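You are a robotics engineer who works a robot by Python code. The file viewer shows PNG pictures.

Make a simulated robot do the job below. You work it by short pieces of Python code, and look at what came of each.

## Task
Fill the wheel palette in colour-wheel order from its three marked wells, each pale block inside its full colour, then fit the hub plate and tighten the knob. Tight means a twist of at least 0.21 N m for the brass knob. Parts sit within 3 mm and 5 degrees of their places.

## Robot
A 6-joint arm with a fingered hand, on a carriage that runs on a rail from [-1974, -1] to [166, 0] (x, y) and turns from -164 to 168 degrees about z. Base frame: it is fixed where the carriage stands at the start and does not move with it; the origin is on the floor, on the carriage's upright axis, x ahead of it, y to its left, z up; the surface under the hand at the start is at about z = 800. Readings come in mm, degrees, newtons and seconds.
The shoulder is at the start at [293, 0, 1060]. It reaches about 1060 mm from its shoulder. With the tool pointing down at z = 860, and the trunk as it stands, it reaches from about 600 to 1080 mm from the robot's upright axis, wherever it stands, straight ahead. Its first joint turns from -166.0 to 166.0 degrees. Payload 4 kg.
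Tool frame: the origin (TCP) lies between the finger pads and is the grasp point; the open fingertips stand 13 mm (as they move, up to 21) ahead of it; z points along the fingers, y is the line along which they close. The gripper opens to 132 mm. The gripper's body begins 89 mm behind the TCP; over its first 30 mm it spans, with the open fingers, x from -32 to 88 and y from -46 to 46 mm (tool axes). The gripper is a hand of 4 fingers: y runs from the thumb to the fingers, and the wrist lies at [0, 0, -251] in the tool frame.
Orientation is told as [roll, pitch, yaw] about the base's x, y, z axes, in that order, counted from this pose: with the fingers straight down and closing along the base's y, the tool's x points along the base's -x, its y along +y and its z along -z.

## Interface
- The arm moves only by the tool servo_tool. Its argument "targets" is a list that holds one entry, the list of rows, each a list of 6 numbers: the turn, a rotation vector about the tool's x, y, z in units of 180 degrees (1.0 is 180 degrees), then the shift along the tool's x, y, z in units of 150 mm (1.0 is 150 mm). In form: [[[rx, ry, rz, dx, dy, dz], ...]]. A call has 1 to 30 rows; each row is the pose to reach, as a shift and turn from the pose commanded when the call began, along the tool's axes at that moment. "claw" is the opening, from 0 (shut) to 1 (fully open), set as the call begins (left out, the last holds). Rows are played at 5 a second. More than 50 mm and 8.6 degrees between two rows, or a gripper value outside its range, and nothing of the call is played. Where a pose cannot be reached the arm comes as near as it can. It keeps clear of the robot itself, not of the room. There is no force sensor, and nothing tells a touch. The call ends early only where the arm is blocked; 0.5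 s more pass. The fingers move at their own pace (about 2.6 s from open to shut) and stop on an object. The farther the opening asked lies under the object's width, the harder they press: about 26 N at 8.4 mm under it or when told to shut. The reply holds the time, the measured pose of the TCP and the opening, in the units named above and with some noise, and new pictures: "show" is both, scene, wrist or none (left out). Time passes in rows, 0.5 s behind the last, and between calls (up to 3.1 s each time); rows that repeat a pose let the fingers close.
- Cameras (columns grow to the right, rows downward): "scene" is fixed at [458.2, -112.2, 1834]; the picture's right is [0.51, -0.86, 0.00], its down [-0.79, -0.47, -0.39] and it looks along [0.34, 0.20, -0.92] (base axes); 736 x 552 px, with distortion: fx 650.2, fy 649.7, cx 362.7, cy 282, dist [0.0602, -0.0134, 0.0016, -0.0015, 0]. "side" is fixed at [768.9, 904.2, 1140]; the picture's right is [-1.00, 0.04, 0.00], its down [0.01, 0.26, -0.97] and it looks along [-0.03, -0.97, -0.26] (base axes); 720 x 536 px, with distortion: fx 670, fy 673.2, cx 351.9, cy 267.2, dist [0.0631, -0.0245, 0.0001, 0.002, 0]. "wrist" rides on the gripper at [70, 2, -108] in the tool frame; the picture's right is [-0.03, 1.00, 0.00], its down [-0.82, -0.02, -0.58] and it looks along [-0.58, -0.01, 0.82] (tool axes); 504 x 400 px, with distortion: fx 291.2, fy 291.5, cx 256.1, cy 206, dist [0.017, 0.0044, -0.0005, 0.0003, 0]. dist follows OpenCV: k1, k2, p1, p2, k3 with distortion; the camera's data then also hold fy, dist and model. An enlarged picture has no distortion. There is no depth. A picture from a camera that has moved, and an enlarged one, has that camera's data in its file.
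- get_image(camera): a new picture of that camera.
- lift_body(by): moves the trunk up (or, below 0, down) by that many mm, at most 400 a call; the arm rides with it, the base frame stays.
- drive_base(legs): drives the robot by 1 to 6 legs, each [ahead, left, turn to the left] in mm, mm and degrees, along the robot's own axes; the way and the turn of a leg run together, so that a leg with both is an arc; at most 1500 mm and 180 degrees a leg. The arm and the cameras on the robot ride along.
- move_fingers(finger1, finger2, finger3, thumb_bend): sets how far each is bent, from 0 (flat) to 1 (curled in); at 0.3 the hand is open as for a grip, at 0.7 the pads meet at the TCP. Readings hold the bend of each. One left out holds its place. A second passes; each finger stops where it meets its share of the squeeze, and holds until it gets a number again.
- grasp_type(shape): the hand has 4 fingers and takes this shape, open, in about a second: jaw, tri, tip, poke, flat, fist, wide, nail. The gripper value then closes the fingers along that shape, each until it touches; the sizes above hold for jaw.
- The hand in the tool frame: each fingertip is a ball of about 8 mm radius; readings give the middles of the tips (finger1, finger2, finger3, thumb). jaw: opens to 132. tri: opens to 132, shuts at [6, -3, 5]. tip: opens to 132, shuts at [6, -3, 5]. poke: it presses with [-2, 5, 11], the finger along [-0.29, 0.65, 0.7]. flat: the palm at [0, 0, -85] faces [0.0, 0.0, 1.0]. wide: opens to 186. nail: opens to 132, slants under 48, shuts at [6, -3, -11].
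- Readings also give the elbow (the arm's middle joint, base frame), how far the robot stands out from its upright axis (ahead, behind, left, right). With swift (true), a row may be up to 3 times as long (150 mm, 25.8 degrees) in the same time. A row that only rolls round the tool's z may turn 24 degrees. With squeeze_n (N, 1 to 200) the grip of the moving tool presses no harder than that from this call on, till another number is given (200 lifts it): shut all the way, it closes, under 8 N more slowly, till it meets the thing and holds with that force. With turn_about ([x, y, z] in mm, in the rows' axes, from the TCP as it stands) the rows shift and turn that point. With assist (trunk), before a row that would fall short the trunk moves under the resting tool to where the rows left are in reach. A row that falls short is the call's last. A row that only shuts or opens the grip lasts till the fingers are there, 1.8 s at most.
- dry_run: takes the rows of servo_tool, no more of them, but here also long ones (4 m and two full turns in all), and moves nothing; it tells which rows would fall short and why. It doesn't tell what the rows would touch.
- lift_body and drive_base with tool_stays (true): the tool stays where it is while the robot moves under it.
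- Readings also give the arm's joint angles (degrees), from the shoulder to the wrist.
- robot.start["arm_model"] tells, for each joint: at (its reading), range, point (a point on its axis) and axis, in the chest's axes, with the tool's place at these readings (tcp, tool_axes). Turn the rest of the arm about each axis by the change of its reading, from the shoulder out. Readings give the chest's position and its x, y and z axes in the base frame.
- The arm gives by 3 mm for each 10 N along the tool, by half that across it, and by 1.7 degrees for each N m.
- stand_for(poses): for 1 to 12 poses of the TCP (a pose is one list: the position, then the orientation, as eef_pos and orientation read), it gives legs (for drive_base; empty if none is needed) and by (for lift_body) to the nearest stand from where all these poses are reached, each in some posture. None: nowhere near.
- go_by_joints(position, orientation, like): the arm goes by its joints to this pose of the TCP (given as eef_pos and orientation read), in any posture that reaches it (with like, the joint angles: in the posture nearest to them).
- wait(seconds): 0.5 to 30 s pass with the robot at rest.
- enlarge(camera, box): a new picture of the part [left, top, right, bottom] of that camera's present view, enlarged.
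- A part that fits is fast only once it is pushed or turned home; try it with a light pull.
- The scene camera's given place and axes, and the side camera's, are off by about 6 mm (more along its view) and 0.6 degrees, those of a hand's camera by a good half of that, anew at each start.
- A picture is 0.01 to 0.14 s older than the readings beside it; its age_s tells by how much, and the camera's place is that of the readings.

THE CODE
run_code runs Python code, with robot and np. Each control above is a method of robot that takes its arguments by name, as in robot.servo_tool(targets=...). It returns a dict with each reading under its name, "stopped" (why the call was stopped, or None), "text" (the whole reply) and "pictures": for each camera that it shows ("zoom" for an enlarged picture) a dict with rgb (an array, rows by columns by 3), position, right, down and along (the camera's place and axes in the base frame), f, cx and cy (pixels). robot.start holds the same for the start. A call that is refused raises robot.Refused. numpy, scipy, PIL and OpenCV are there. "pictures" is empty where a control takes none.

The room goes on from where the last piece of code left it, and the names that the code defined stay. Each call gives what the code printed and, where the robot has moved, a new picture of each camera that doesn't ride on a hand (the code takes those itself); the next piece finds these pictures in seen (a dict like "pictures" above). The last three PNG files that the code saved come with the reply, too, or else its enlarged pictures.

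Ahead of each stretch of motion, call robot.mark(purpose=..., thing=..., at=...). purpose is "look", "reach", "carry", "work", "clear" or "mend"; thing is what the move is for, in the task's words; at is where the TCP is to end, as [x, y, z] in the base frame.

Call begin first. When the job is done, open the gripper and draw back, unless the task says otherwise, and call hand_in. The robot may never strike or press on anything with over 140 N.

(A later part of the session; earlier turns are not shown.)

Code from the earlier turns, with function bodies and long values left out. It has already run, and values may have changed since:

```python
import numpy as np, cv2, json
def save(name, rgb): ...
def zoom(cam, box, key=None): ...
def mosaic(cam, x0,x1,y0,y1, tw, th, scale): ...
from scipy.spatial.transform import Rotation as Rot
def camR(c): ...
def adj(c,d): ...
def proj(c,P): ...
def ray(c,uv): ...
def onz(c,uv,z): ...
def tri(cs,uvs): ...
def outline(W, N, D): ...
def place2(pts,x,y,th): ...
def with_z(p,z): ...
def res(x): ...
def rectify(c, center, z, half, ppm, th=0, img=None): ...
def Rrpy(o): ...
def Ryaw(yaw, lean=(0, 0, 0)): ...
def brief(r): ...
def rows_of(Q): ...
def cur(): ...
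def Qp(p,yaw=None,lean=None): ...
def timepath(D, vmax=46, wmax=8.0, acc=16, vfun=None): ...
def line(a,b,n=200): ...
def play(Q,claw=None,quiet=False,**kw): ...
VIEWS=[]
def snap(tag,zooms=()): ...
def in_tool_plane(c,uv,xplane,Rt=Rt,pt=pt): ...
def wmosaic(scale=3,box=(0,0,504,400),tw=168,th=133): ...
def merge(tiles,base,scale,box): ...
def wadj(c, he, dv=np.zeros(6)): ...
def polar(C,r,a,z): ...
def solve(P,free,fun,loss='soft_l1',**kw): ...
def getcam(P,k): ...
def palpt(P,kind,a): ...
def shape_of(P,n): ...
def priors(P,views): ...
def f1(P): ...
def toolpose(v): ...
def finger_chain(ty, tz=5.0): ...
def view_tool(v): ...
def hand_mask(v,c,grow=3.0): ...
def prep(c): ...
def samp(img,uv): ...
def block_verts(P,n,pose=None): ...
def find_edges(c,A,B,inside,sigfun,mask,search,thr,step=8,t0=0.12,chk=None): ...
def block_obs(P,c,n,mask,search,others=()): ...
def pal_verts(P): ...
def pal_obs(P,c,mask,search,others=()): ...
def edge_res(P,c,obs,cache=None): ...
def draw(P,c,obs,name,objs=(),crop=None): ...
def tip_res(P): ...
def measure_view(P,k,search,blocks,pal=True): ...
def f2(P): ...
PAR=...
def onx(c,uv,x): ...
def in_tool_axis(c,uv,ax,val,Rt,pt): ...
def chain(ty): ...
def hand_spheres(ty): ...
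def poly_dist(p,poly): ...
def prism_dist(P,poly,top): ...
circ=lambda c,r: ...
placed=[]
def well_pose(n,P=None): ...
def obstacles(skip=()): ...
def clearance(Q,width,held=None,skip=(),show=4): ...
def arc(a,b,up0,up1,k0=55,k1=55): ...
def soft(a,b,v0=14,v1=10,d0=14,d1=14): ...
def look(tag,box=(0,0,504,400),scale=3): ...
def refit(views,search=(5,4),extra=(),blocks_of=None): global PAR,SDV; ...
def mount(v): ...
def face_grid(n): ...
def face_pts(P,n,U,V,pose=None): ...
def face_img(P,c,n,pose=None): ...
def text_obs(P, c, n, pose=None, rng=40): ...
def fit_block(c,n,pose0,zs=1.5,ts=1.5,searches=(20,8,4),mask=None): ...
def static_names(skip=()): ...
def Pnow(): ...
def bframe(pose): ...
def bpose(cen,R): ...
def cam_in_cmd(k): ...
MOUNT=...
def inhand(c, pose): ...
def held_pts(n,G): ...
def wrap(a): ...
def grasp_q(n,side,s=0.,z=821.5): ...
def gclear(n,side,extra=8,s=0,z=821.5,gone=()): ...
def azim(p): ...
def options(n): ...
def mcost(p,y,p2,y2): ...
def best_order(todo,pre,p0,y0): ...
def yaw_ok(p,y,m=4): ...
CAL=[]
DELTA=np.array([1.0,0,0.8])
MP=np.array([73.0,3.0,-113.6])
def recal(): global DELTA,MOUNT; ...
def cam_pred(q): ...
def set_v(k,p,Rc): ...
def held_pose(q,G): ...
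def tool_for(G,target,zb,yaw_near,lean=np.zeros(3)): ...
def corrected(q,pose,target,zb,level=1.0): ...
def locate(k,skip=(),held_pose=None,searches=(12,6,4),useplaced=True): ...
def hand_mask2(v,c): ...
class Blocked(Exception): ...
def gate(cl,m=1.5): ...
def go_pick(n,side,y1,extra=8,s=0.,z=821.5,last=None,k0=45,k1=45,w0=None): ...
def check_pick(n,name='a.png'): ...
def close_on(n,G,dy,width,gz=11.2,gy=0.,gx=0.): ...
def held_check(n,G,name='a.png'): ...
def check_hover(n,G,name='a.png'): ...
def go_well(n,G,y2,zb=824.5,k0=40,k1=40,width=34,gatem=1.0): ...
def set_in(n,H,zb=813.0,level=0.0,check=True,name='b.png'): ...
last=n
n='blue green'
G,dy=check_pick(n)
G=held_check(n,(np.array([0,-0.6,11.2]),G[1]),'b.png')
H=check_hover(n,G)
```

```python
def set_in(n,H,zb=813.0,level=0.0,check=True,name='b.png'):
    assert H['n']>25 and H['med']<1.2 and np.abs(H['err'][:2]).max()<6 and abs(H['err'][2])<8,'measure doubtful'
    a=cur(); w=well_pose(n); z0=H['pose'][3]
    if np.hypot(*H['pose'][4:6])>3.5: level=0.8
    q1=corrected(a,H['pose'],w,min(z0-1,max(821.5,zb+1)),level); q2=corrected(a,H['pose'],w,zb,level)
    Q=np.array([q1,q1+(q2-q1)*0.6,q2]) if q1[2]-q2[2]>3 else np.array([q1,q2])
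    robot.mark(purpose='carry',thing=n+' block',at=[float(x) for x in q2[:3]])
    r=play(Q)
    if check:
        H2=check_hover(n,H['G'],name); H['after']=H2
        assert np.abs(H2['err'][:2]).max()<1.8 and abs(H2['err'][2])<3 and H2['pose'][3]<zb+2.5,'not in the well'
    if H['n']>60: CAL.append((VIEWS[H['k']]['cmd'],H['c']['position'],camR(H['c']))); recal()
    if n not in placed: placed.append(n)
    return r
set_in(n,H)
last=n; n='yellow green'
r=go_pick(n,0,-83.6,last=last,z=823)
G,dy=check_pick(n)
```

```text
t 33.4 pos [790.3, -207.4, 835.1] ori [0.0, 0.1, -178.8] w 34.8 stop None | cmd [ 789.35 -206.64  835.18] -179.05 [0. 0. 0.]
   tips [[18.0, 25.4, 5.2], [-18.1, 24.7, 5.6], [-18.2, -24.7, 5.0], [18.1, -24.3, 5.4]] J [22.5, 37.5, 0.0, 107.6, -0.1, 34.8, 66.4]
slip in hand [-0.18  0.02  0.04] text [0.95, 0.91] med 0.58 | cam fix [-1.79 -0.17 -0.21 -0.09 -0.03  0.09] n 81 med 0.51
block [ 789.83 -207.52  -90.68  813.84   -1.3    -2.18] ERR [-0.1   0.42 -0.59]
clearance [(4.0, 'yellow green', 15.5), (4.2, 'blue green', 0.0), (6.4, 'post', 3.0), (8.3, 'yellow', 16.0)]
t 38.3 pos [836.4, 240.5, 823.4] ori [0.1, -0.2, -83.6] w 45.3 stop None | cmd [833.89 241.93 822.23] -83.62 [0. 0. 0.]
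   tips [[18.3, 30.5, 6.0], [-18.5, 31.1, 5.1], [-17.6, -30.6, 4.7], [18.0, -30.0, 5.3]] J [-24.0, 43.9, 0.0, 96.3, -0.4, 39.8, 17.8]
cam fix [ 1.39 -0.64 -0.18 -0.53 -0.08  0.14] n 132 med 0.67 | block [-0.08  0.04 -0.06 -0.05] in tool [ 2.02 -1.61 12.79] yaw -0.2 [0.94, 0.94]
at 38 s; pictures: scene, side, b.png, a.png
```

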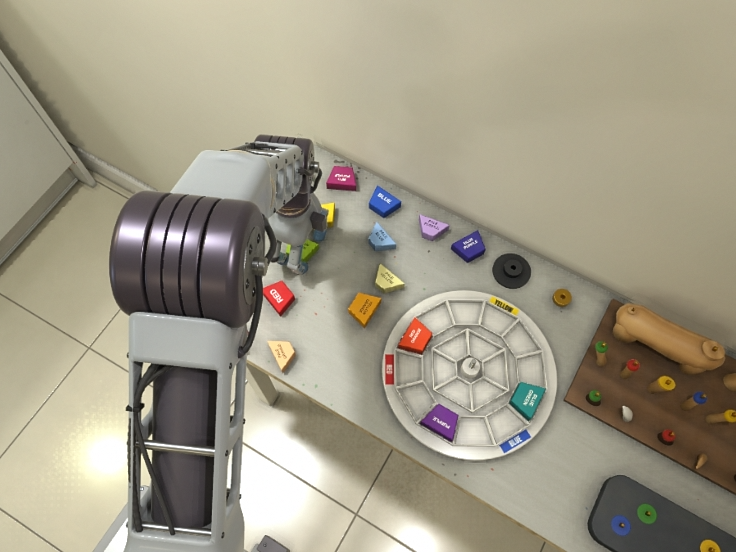

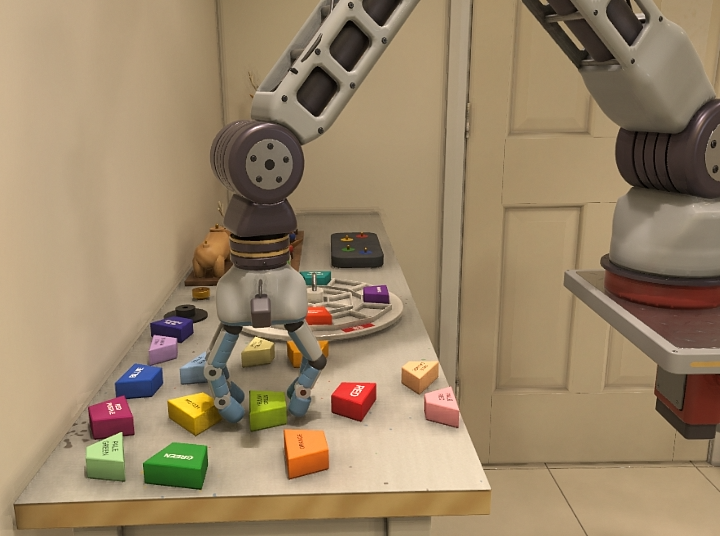

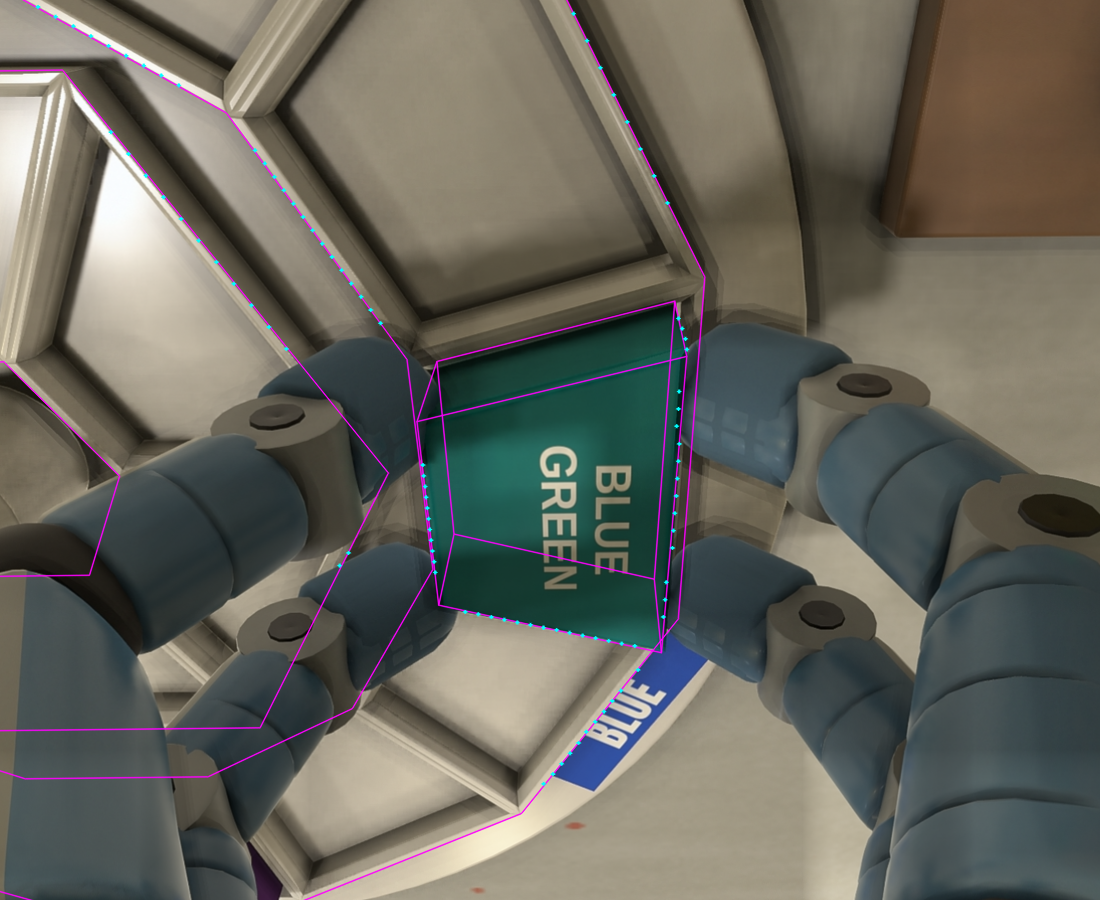

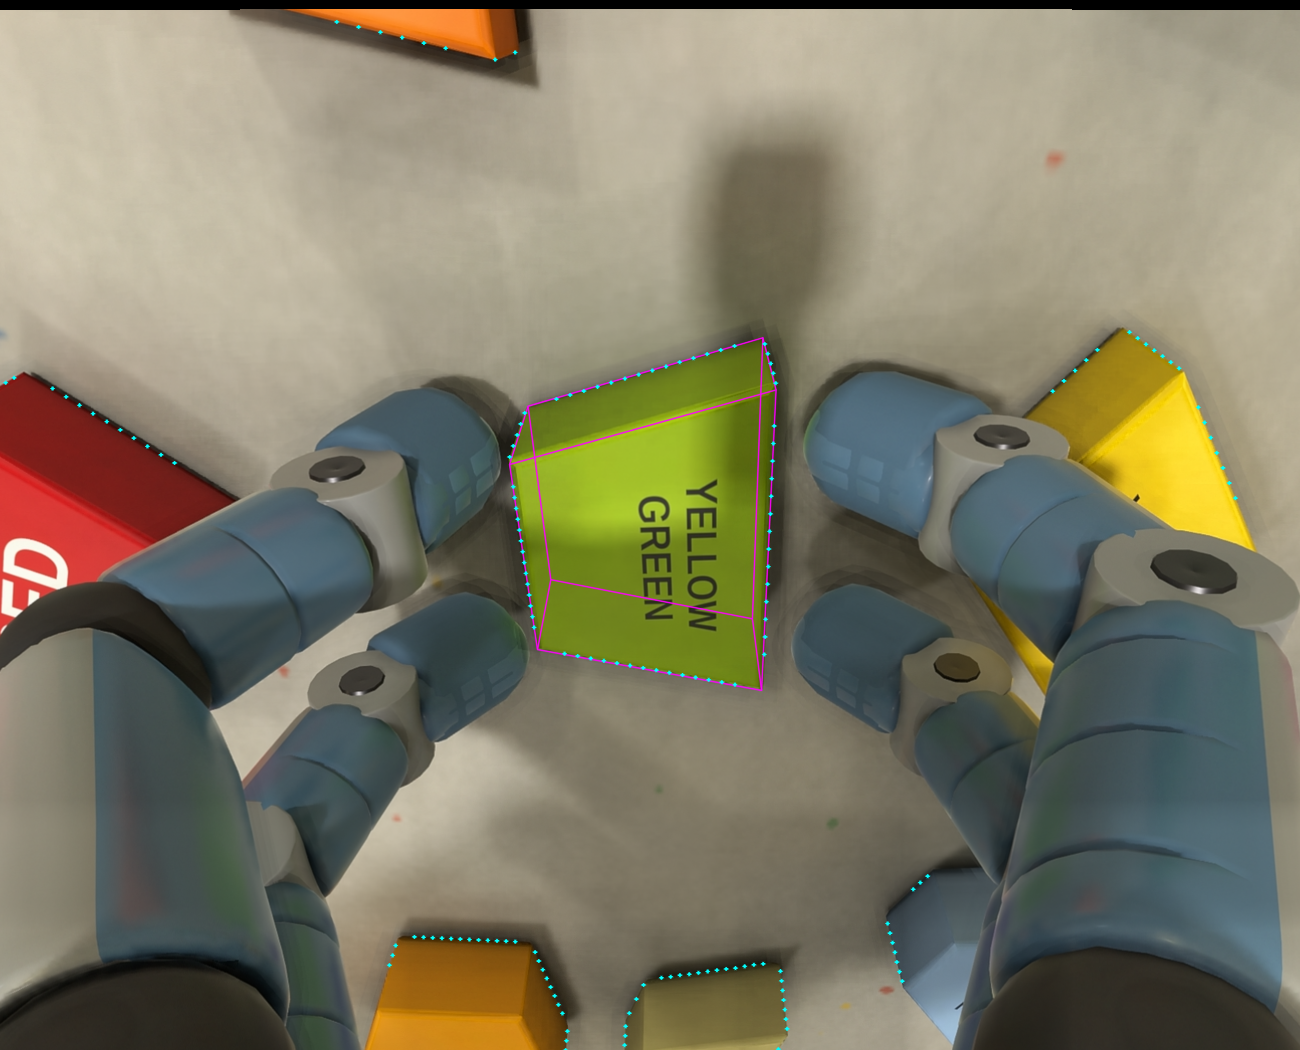

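```python
BL=np.zeros((3,2)); P00=np.array([800.,0])
def delta(p): return DELTA+BL@((np.asarray(p)[:2]-P00)/200)
def recal():
    global DELTA,MOUNT,BL
    A=[];b=[]
    for q,p,Rc in CAL:
        Rt=Ryaw(q[3],q[4:7]); d=(q[:2]-P00)/200; A.append(np.c_[np.eye(3),Rt,np.eye(3)*d[0],np.eye(3)*d[1]]/0.6); b.append((p-q[:3])/0.6)
    sig=np.array([1,1,0.3,2,2,2,1,1,1,1,1,1.]); A.append(np.diag(1/sig)); b.append(np.r_[1,0,0.5,MP,np.zeros(6)]/sig)
    x=np.linalg.lstsq(np.concatenate(A),np.concatenate(b),rcond=None)[0]; DELTA=x[:3]; BL=x[6:].reshape(2,3).T
    MOUNT=(x[3:6],Rot.from_matrix([Rc@Ryaw(q[3],q[4:7]) for q,p,Rc in CAL]).mean().as_matrix())
    return (np.concatenate(A)@x-np.concatenate(b))[:-12].reshape(-1,3)*0.6
def cam_pred(q):
    Rt=Ryaw(q[3],q[4:7]); return q[:3]+delta(q)+Rt@MOUNT[0], MOUNT[1]@Rt.T
def held_pose(q,G): Rt=Ryaw(q[3],q[4:7]); return bpose(q[:3]+delta(q)+Rt@G[0],Rt@G[1])
def corrected(q,pose,target,zb,level=1.0):
    cen,R=bframe(pose); Rt=Ryaw(q[3],q[4:7]); Gm=(Rt.T@(cen-q[:3]-delta(q)),Rt.T@R)
    return tool_for(Gm,target,zb,q[3],q[4:7]-level*np.r_[pose[4],pose[5],0])
def true_path(a,Q):
    Qt=np.r_[[a],Q].copy(); Qt[:,:3]+=np.array([delta(q) for q in Qt]); return Qt
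def close_on(n,G,dy,width,gz=11.4,gy=-0.6,gx=0.):
    a=cur(); Rt=Ryaw(a[3],a[4:7]); g=a.copy(); d=G[0]-[gx,gy,gz]
    g[:3]+=Rt@d; g[3]+=dy
    robot.mark(purpose='reach',thing=n+' block',at=[float(x) for x in g[:3]])
    if d[2]>6:
        m=g.copy(); m[2]=a[2]-0.4*(a[2]-g[2]); play([m,a*0+m+(g-m)*0.7,g],quiet=True)
    elif np.linalg.norm(d)>1.0: play([g],quiet=True)
    return play([cur()],claw=width/132)
r=close_on(n,G,dy,33.7)
print(recal().round(1).tolist()); print(DELTA,BL.tolist(),MOUNT[0])
G=held_check(n,(np.array([0,-0.6,11.4]),G[1]),'b.png')
r=go_well(n,G,-120)
H=check_hover(n,G)
```

```text
t 39.9 pos [835.6, 243.1, 822.2] ori [0.1, -0.2, -83.6] w 35.4 stop None | cmd [832.66 243.83 820.83] -83.82 [0. 0. 0.]
   tips [[17.9, 22.4, 4.6], [-18.1, 25.1, 5.3], [-18.1, -24.4, 5.4], [18.6, -23.8, 3.8]] J [-24.3, 44.0, 0.0, 96.2, -0.4, 39.7, 18.1]
[[0.2, -0.2, -0.7], [-0.3, -0.6, -0.6], [-0.4, 0.6, -0.0], [-0.3, 0.2, -0.5], [0.6, 0.7, -1.8], [0.2, -0.2, 0.9], [-0.6, -0.4, 1.1], [0.7, -0.2, 0.6], [0.6, 0.3, 1.1], [-0.5, 0.4, -0.1]]
[ 0.62 -1.92  0.48] [[-0.32531327473842636, 0.6096076701851696], [-0.8153785390879114, -0.023911336200065764], [-0.31804524030706, -0.11954368253189881]] [  72.09    3.94 -113.23]
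in hand [-1.4  -0.53 10.63] yaw 2.08 tilt [0.85 2.67] [0.94, 0.92] 0.49
clearance [(9.7, 'rim', 12.0), (14.3, 'yellow', 0.0), (17.7, 'disc', 12.0), (25.6, 'pale yellow', 4.0)]
clearance [(10.8, 'disc', 1.0), (39.3, 'blue green', 1.0), (40.4, 'post', 1.0), (40.9, 'pedestal', 1.0)]
t 43.2 pos [876.0, -156.3, 844.2] ori [0.0, 0.1, -122.0] w 36.2 stop None | cmd [ 875.06 -156.53  844.98] -122.17 [0. 0. 0.]
   tips [[17.4, 22.9, 5.3], [-17.8, 24.9, 3.5], [-18.1, -24.4, 5.4], [19.1, -25.1, 3.8]] J [15.0, 43.0, 0.0, 94.1, 0.2, 42.9, 16.8]
slip in hand [-0.13  0.06  0.37] text [0.93, 0.9] med 0.44 | cam fix [ 0.22  1.72 -2.85 -0.37  0.13  0.05] n 84 med 0.44
block [ 873.85 -158.9   -29.93  821.76    1.61   -1.79] ERR [-0.04  0.74  0.16]
at 43 s; pictures: scene, side, b.png, a.png
```

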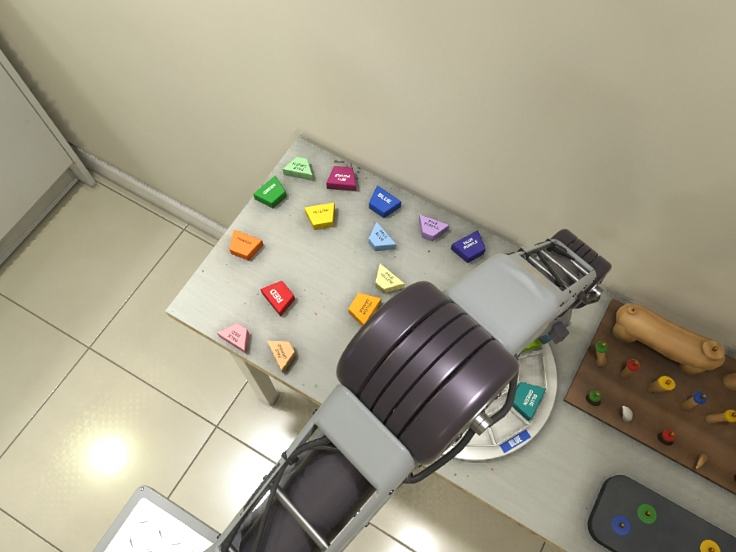

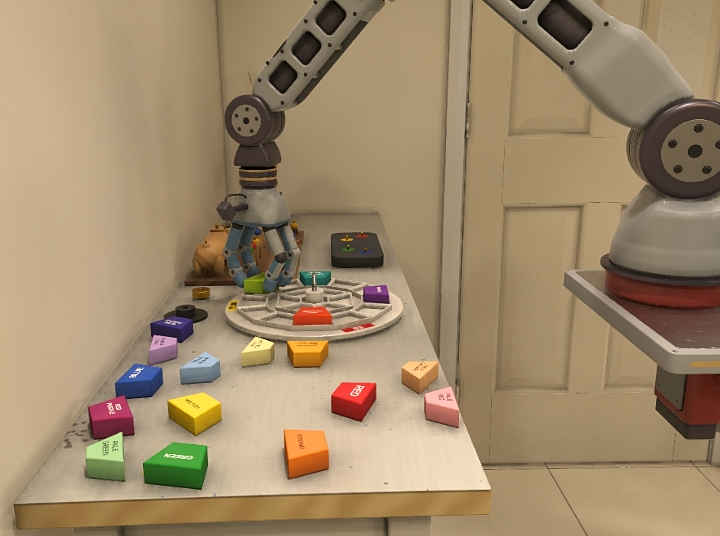

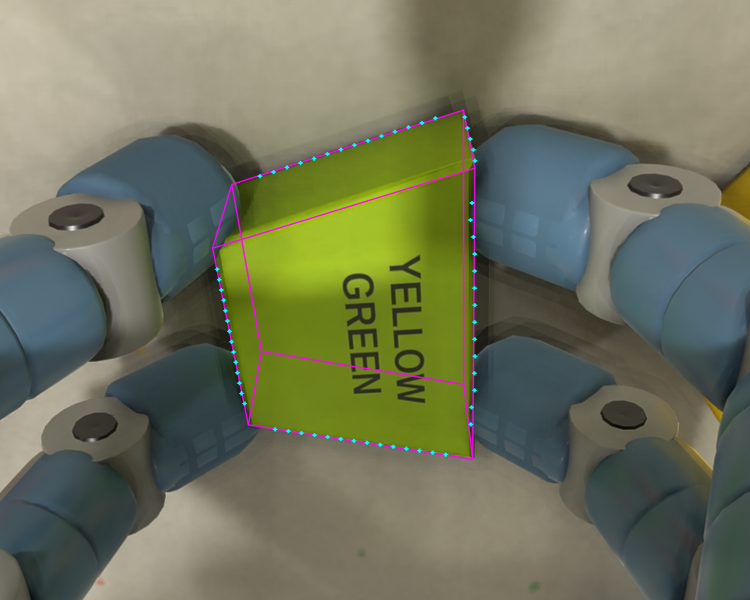

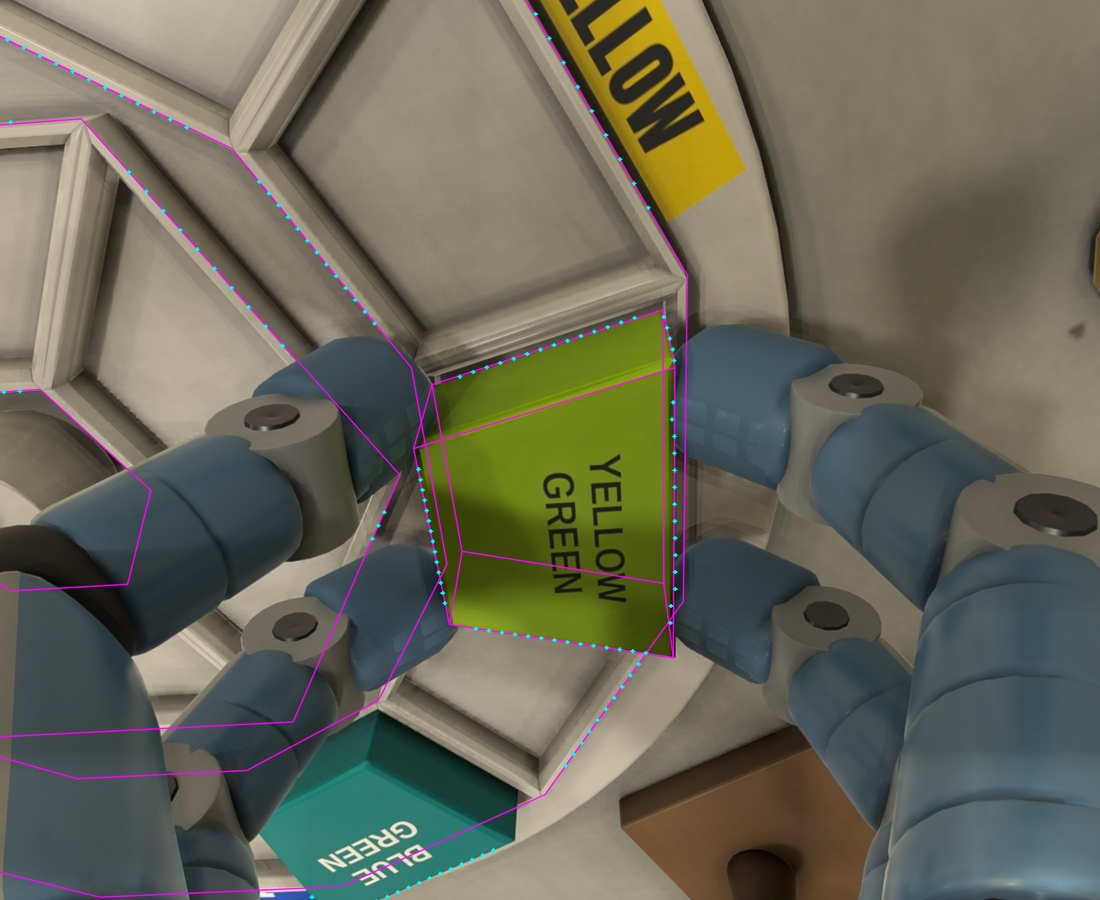

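```python
def go_pick(n,side,y1,extra=8,s=0.,z=822.3,last=None,k0=45,k1=40,w0=None,hov=16,m=1.5):
    a=cur(); g=grasp_q(n,side,s,z); g[3]=y1+wrap(g[3]-y1); gt=g.copy(); g[:3]-=delta(g); g[2]+=hov
    width=shape_of(PAR,n)[2]+extra+2*s
    a1=a.copy(); a1[2]+=16
    for kk in range(0,90,10):
        Q=timepath(arc(a,g,16,4,k0+kk,k1+kk),vfun=soft(a,g,14,14,12,10)); Qt=true_path(a,Q)
        far=np.linalg.norm(Qt[:,:2]-Qt[0,:2],axis=1)>0.3; i0=max(np.argmax(far)-1,0)
        cl=clearance(Qt[i0:],width)
        if cl[0][0]>=5 or cl[0][1] in ('wall',n,last): break
    gate(cl,m); gate(clearance([Qt[-1],gt],width,skip=[n]),m)
    robot.mark(purpose='clear',thing=(last or 'last')+' block',at=[float(a[0]),float(a[1]),float(a[2])+16])
    if w0 is None: w0=width
    if abs(w0-width)<0.1:
        play([a],claw=width/132,quiet=True) if False else None
        robot.mark(purpose='reach',thing=n+' block',at=[float(x) for x in g[:3]])
        return play(np.r_[[a],Q],claw=width/132)
    j=int(np.argmax(Q[:,2]>a[2]+15))+1
    play(np.r_[[a],Q[:j]],claw=w0/132,quiet=True)
    robot.mark(purpose='reach',thing=n+' block',at=[float(x) for x in g[:3]])
    return play(Q[j:],claw=width/132)
def go_well(n,G,y2,zb=826.5,k0=40,k1=40,width=34,gatem=1.0,skip2=()):
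    a=cur(); g=tool_for(G,well_pose(n),zb,y2)
    for kk in range(0,90,10):
        Q=timepath(arc(a,g,16,10,k0+kk,k1+kk),vfun=soft(a,g,14,12,12,12)); Qt=true_path(a,Q)
        mid=(np.linalg.norm(Qt[:,:2]-Qt[0,:2],axis=1)>0.2)&(np.linalg.norm(Qt[:,:2]-Qt[-1,:2],axis=1)>0.2)
        i0,i1=np.where(mid)[0][[0,-1]]
        cl=clearance(Qt[i0-1:i1+2],width,held_pts(n,G),skip=[n])
        if cl[0][0]>=6 or cl[0][1]=='wall': break
    gate(cl,gatem); gate(clearance(Qt[i1+1:],width,held_pts(n,G),skip=[n,'rim',*skip2]),gatem)
    robot.mark(purpose='carry',thing=n+' block',at=[float(g[0]),float(g[1]),float(g[2])-13])
    return play(Q)
set_in(n,H)
last=n; n='yellow'
r=go_pick(n,0,-48.4,last=last)
G,dy=check_pick(n)
```

```text
t 44.3 pos [876.8, -155.6, 837.1] ori [0.0, 0.2, -122.7] w 36.4 stop None | cmd [ 875.1  -157.27  836.21] -122.33 [0. 0. 0.]
   tips [[17.8, 23.3, 3.9], [-17.8, 24.9, 3.5], [-18.1, -24.4, 5.4], [19.1, -25.1, 3.8]] J [15.1, 43.5, 0.0, 94.2, 0.2, 42.3, 17.3]
slip in hand [-0.11 -0.11 -0.02] text [0.92, 0.9] med 0.48 | cam fix [ 0.38  2.41 -0.34 -0.53  0.21 -0.11] n 80 med 0.34
block [ 873.56 -159.2   -30.63  815.75    1.89   -1.81] ERR [-0.32  0.44 -0.54]
Traceback (most recent call last):
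  File "code37", line 33, in <module>
    set_in(n,H)
    ~~~~~~^^^^^
  File "code35", line 12, in set_in
    assert np.abs(H2['err'][:2]).max()<1.8 and abs(H2['err'][2])<3 and H2['pose'][3]<zb+2.5,'not in the well'
           ^^^^^^^^^^^^^^^^^^^^^^^^^^^^^^^^^^^^^^^^^^^^^^^^^^^^^^^^^^^^^^^^^^^^^^^^^^^^^^^^
AssertionError: not in the well
at 44 s; pictures: scene, side, b.png
```

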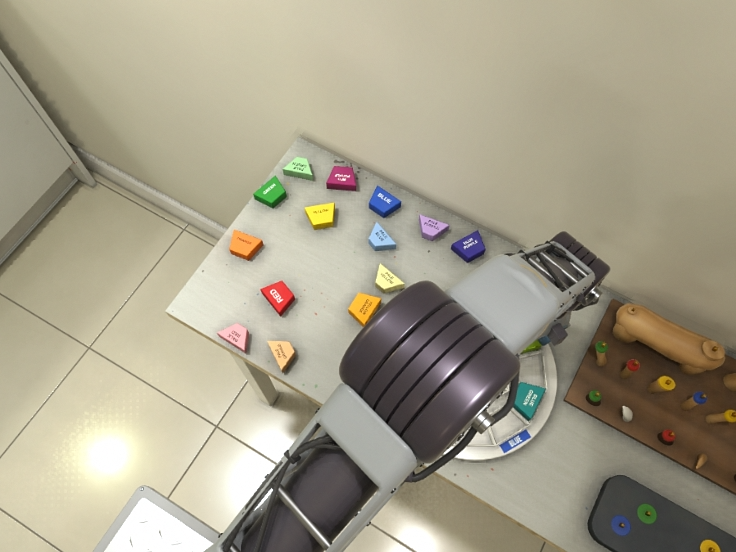

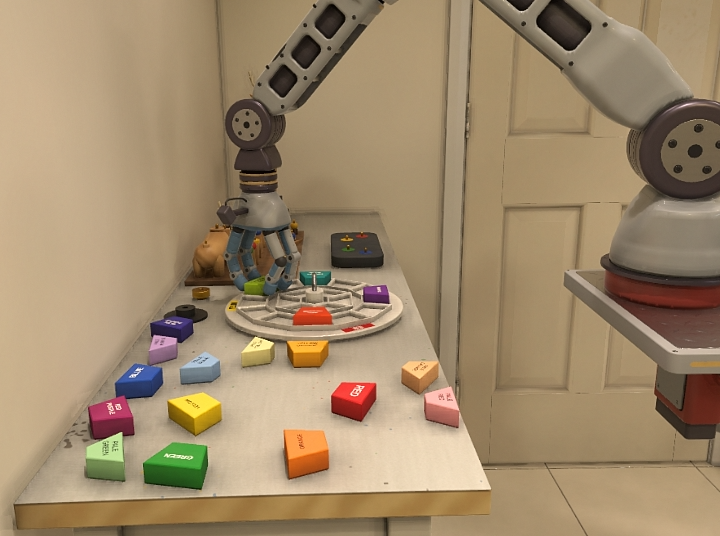

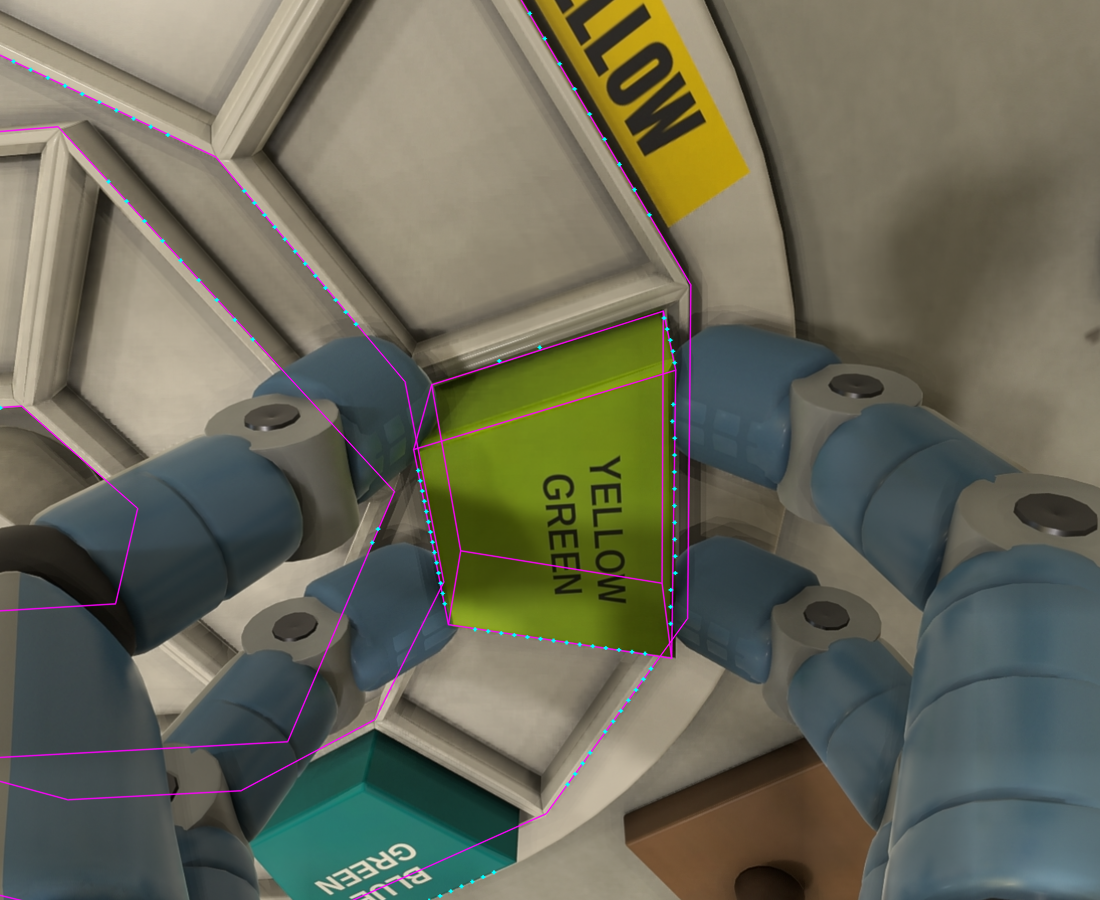

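```python
def set_in(n,H,zb=812.8,level=0.0,check=True,name='b.png',tolz=3.8):
    assert H['n']>25 and H['med']<1.2 and np.abs(H['err'][:2]).max()<6 and abs(H['err'][2])<8,'measure doubtful'
    a=cur(); w=well_pose(n); pose=H['pose'].copy(); pose[3]=0.5*pose[3]+0.5*held_pose(a,H['G'])[3]; z0=pose[3]
    if np.hypot(*pose[4:6])>3.5: level=0.8
    q1=corrected(a,pose,w,min(z0-1,max(823,zb+1)),level); q2=corrected(a,pose,w,zb,level)
    Q=np.array([q1,q1+(q2-q1)*0.6,q2]) if q1[2]-q2[2]>3 else np.array([q1,q2])
    robot.mark(purpose='carry',thing=n+' block',at=[float(x) for x in q2[:3]])
    r=play(Q)
    H2=check_hover(n,H['G'],name); H['after']=H2
    assert np.abs(H2['err'][:2]).max()<1.8 and abs(H2['err'][2])<3 and H2['pose'][3]<zb+tolz,'not in the well'
    if H2['n']>60: CAL.append((VIEWS[H2['k']]['cmd'],H2['c']['position'],camR(H2['c']))); recal()
    if n not in placed: placed.append(n)
    return r
H2=H['after']; CAL.append((VIEWS[H2['k']]['cmd'],H2['c']['position'],camR(H2['c']))); recal()
placed.append(n)
g=cur(); g[2]-=2.5
robot.mark(purpose='carry',thing=n+' block',at=[float(x) for x in g[:3]])
play([g])
last=n; n='yellow'
r=go_pick(n,0,-48.4,last=last)
G,dy=check_pick(n)
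```

```text
t 44.8 pos [876.2, -156.9, 833.2] ori [0.0, 0.2, -122.7] w 36.4 stop None | cmd [ 875.1  -157.27  833.71] -122.33 [0. 0. 0.]
   tips [[17.8, 23.3, 3.9], [-17.8, 24.9, 3.5], [-18.1, -24.4, 5.4], [19.1, -25.1, 3.8]] J [15.1, 43.8, 0.0, 94.2, 0.1, 42.0, 17.3]
clearance [(3.5, 'yellow green', 0.0), (8.2, 'rim', 0.0), (8.5, 'yellow', 13.0), (16.2, 'disc', 0.0)]
clearance [(10.9, 'red purple', 1.0), (31.3, 'green', 1.0), (33.5, 'pale green', 1.0), (49.1, 'pale blue', 1.0)]
t 49.1 pos [908.5, 243.4, 837.4] ori [-0.3, -0.2, -48.4] w 46.0 stop None | cmd [907.51 244.3  838.15] -48.41 [0. 0. 0.]
   tips [[17.8, 31.3, 5.0], [-18.3, 30.5, 5.0], [-17.6, -30.2, 5.0], [19.2, -30.2, 4.9]] J [-21.6, 50.0, 0.0, 80.6, -0.3, 49.7, -19.8]
cam fix [-1.57 -1.62 -1.97 -0.29  0.09  0.13] n 158 med 0.59 | block [-0.06 -0.14 -0.44  0.18] in tool [ 0.5   2.59 25.63] yaw -0.57 [0.95, 0.95]
at 49 s; pictures: scene, side, a.png
```

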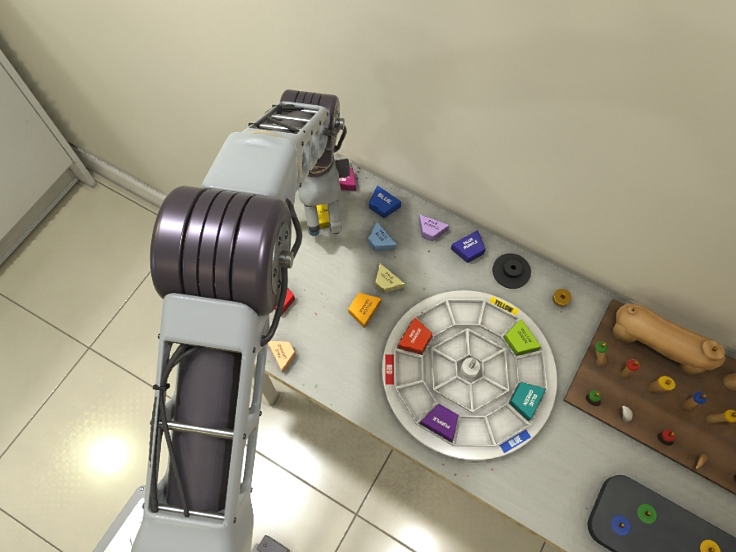

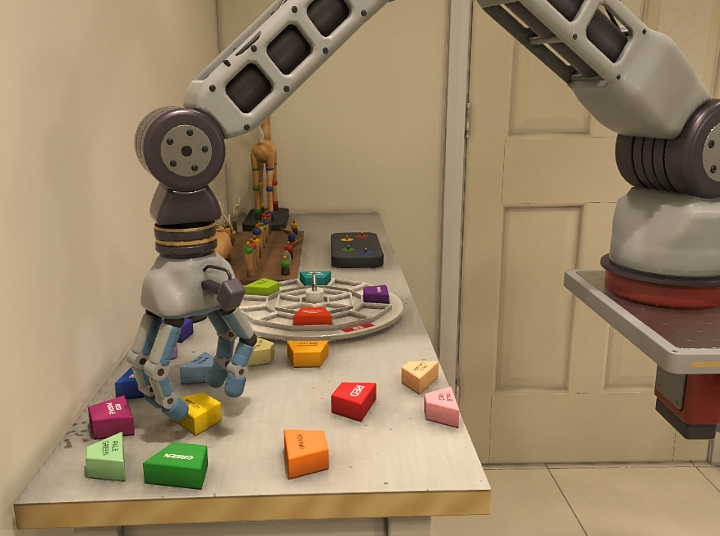

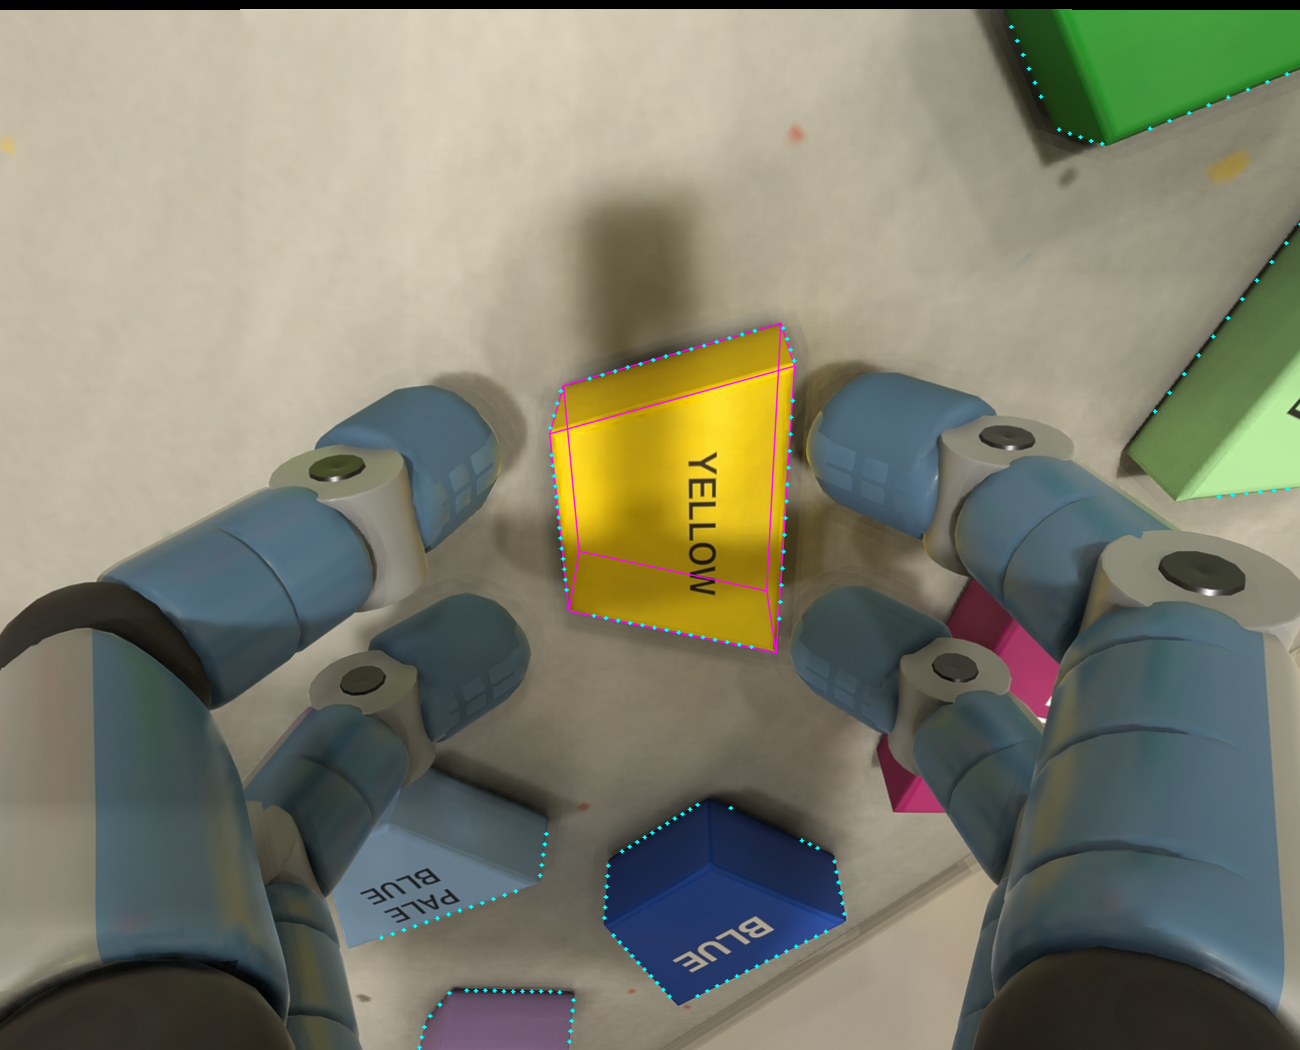

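```python
G,dy=check_pick(n)
print(VIEWS[-1]['pic']['position']-VIEWS[-2]['pic']['position'])
t=robot.get_image(camera='wrist'); print(t['text'],t['taken'])
```

```text
cam fix [-0.97 -0.98 -1.27 -0.28  0.08  0.11] n 159 med 0.58 | block [-0.05 -0.14 -0.44  0.16] in tool [ 0.45  2.5  25.79] yaw -0.55 [0.95, 0.95]
[0. 0. 0.]
taken
at 49 s; pictures: a.png
```

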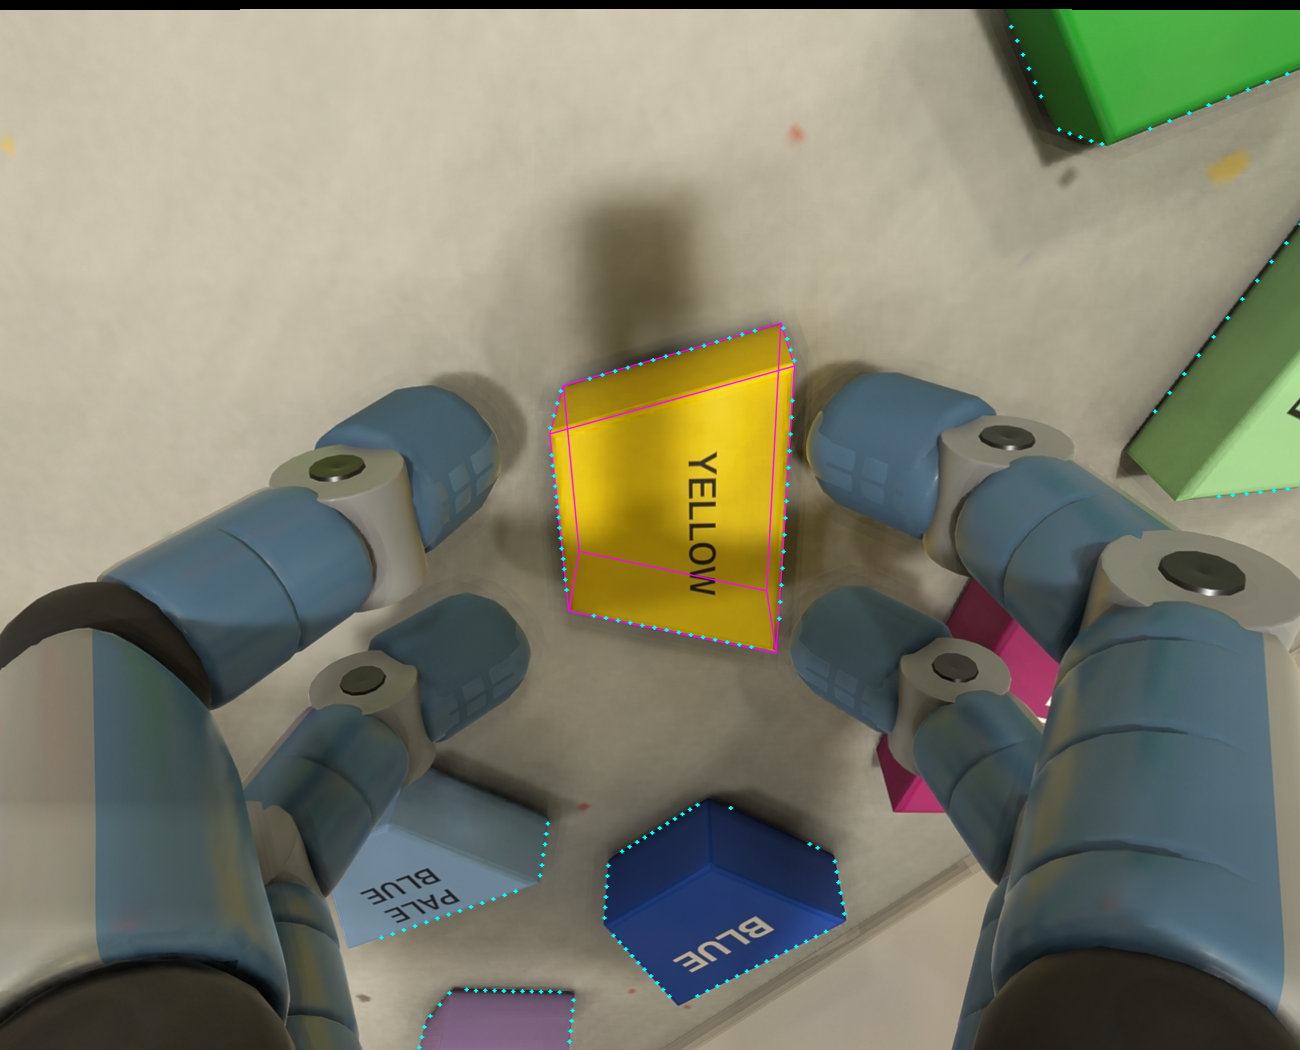

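```python
CAL.pop(); recal()
r=close_on(n,G,dy,33.7)
G=held_check(n,(np.array([0,-0.6,11.4]),G[1]),'b.png')
r=go_well(n,G,-90)
H=check_hover(n,G)
```

```text
t 51.1 pos [909.9, 245.9, 824.2] ori [0.1, -0.2, -48.8] w 36.1 stop None | cmd [909.54 246.69 823.76] -48.96 [0. 0. 0.]
   tips [[18.0, 24.1, 3.8], [-18.5, 25.2, 4.1], [-17.3, -24.3, 3.8], [19.1, -24.0, 4.3]] J [-21.8, 51.2, 0.0, 80.4, -0.2, 48.2, -19.1]
in hand [-0.99 -0.11 12.37] yaw 1.23 tilt [0.36 1.58] [0.92, 0.92] 0.3
clearance [(7.8, 'yellow green', 11.0), (12.0, 'rim', 11.0), (17.8, 'red purple', 0.0), (20.0, 'disc', 11.0)]
clearance [(5.6, 'yellow green', 1.0), (13.2, 'disc', 1.0), (41.6, 'post', 1.0), (42.6, 'pedestal', 1.0)]
t 54.1 pos [888.9, -109.0, 848.7] ori [-0.1, 0.3, -91.5] w 36.2 stop None | cmd [ 887.01 -108.57  849.01] -91.32 [0. 0. 0.]
   tips [[18.0, 24.1, 3.8], [-18.5, 24.3, 5.9], [-18.4, -23.7, 5.1], [17.7, -24.8, 3.6]] J [10.5, 42.7, 0.0, 93.7, 0.3, 43.9, -9.3]
slip in hand [-0.21 -0.23  0.81] text [0.93, 0.91] med 0.55 | cam fix [-0.21 -0.83  0.31  0.03  0.03 -0.09] n 89 med 0.45
block [ 886.31 -112.19    0.37  825.97    1.94   -1.35] ERR [-0.62 -0.96  0.46]
at 54 s; pictures: scene, side, b.png, a.png
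```

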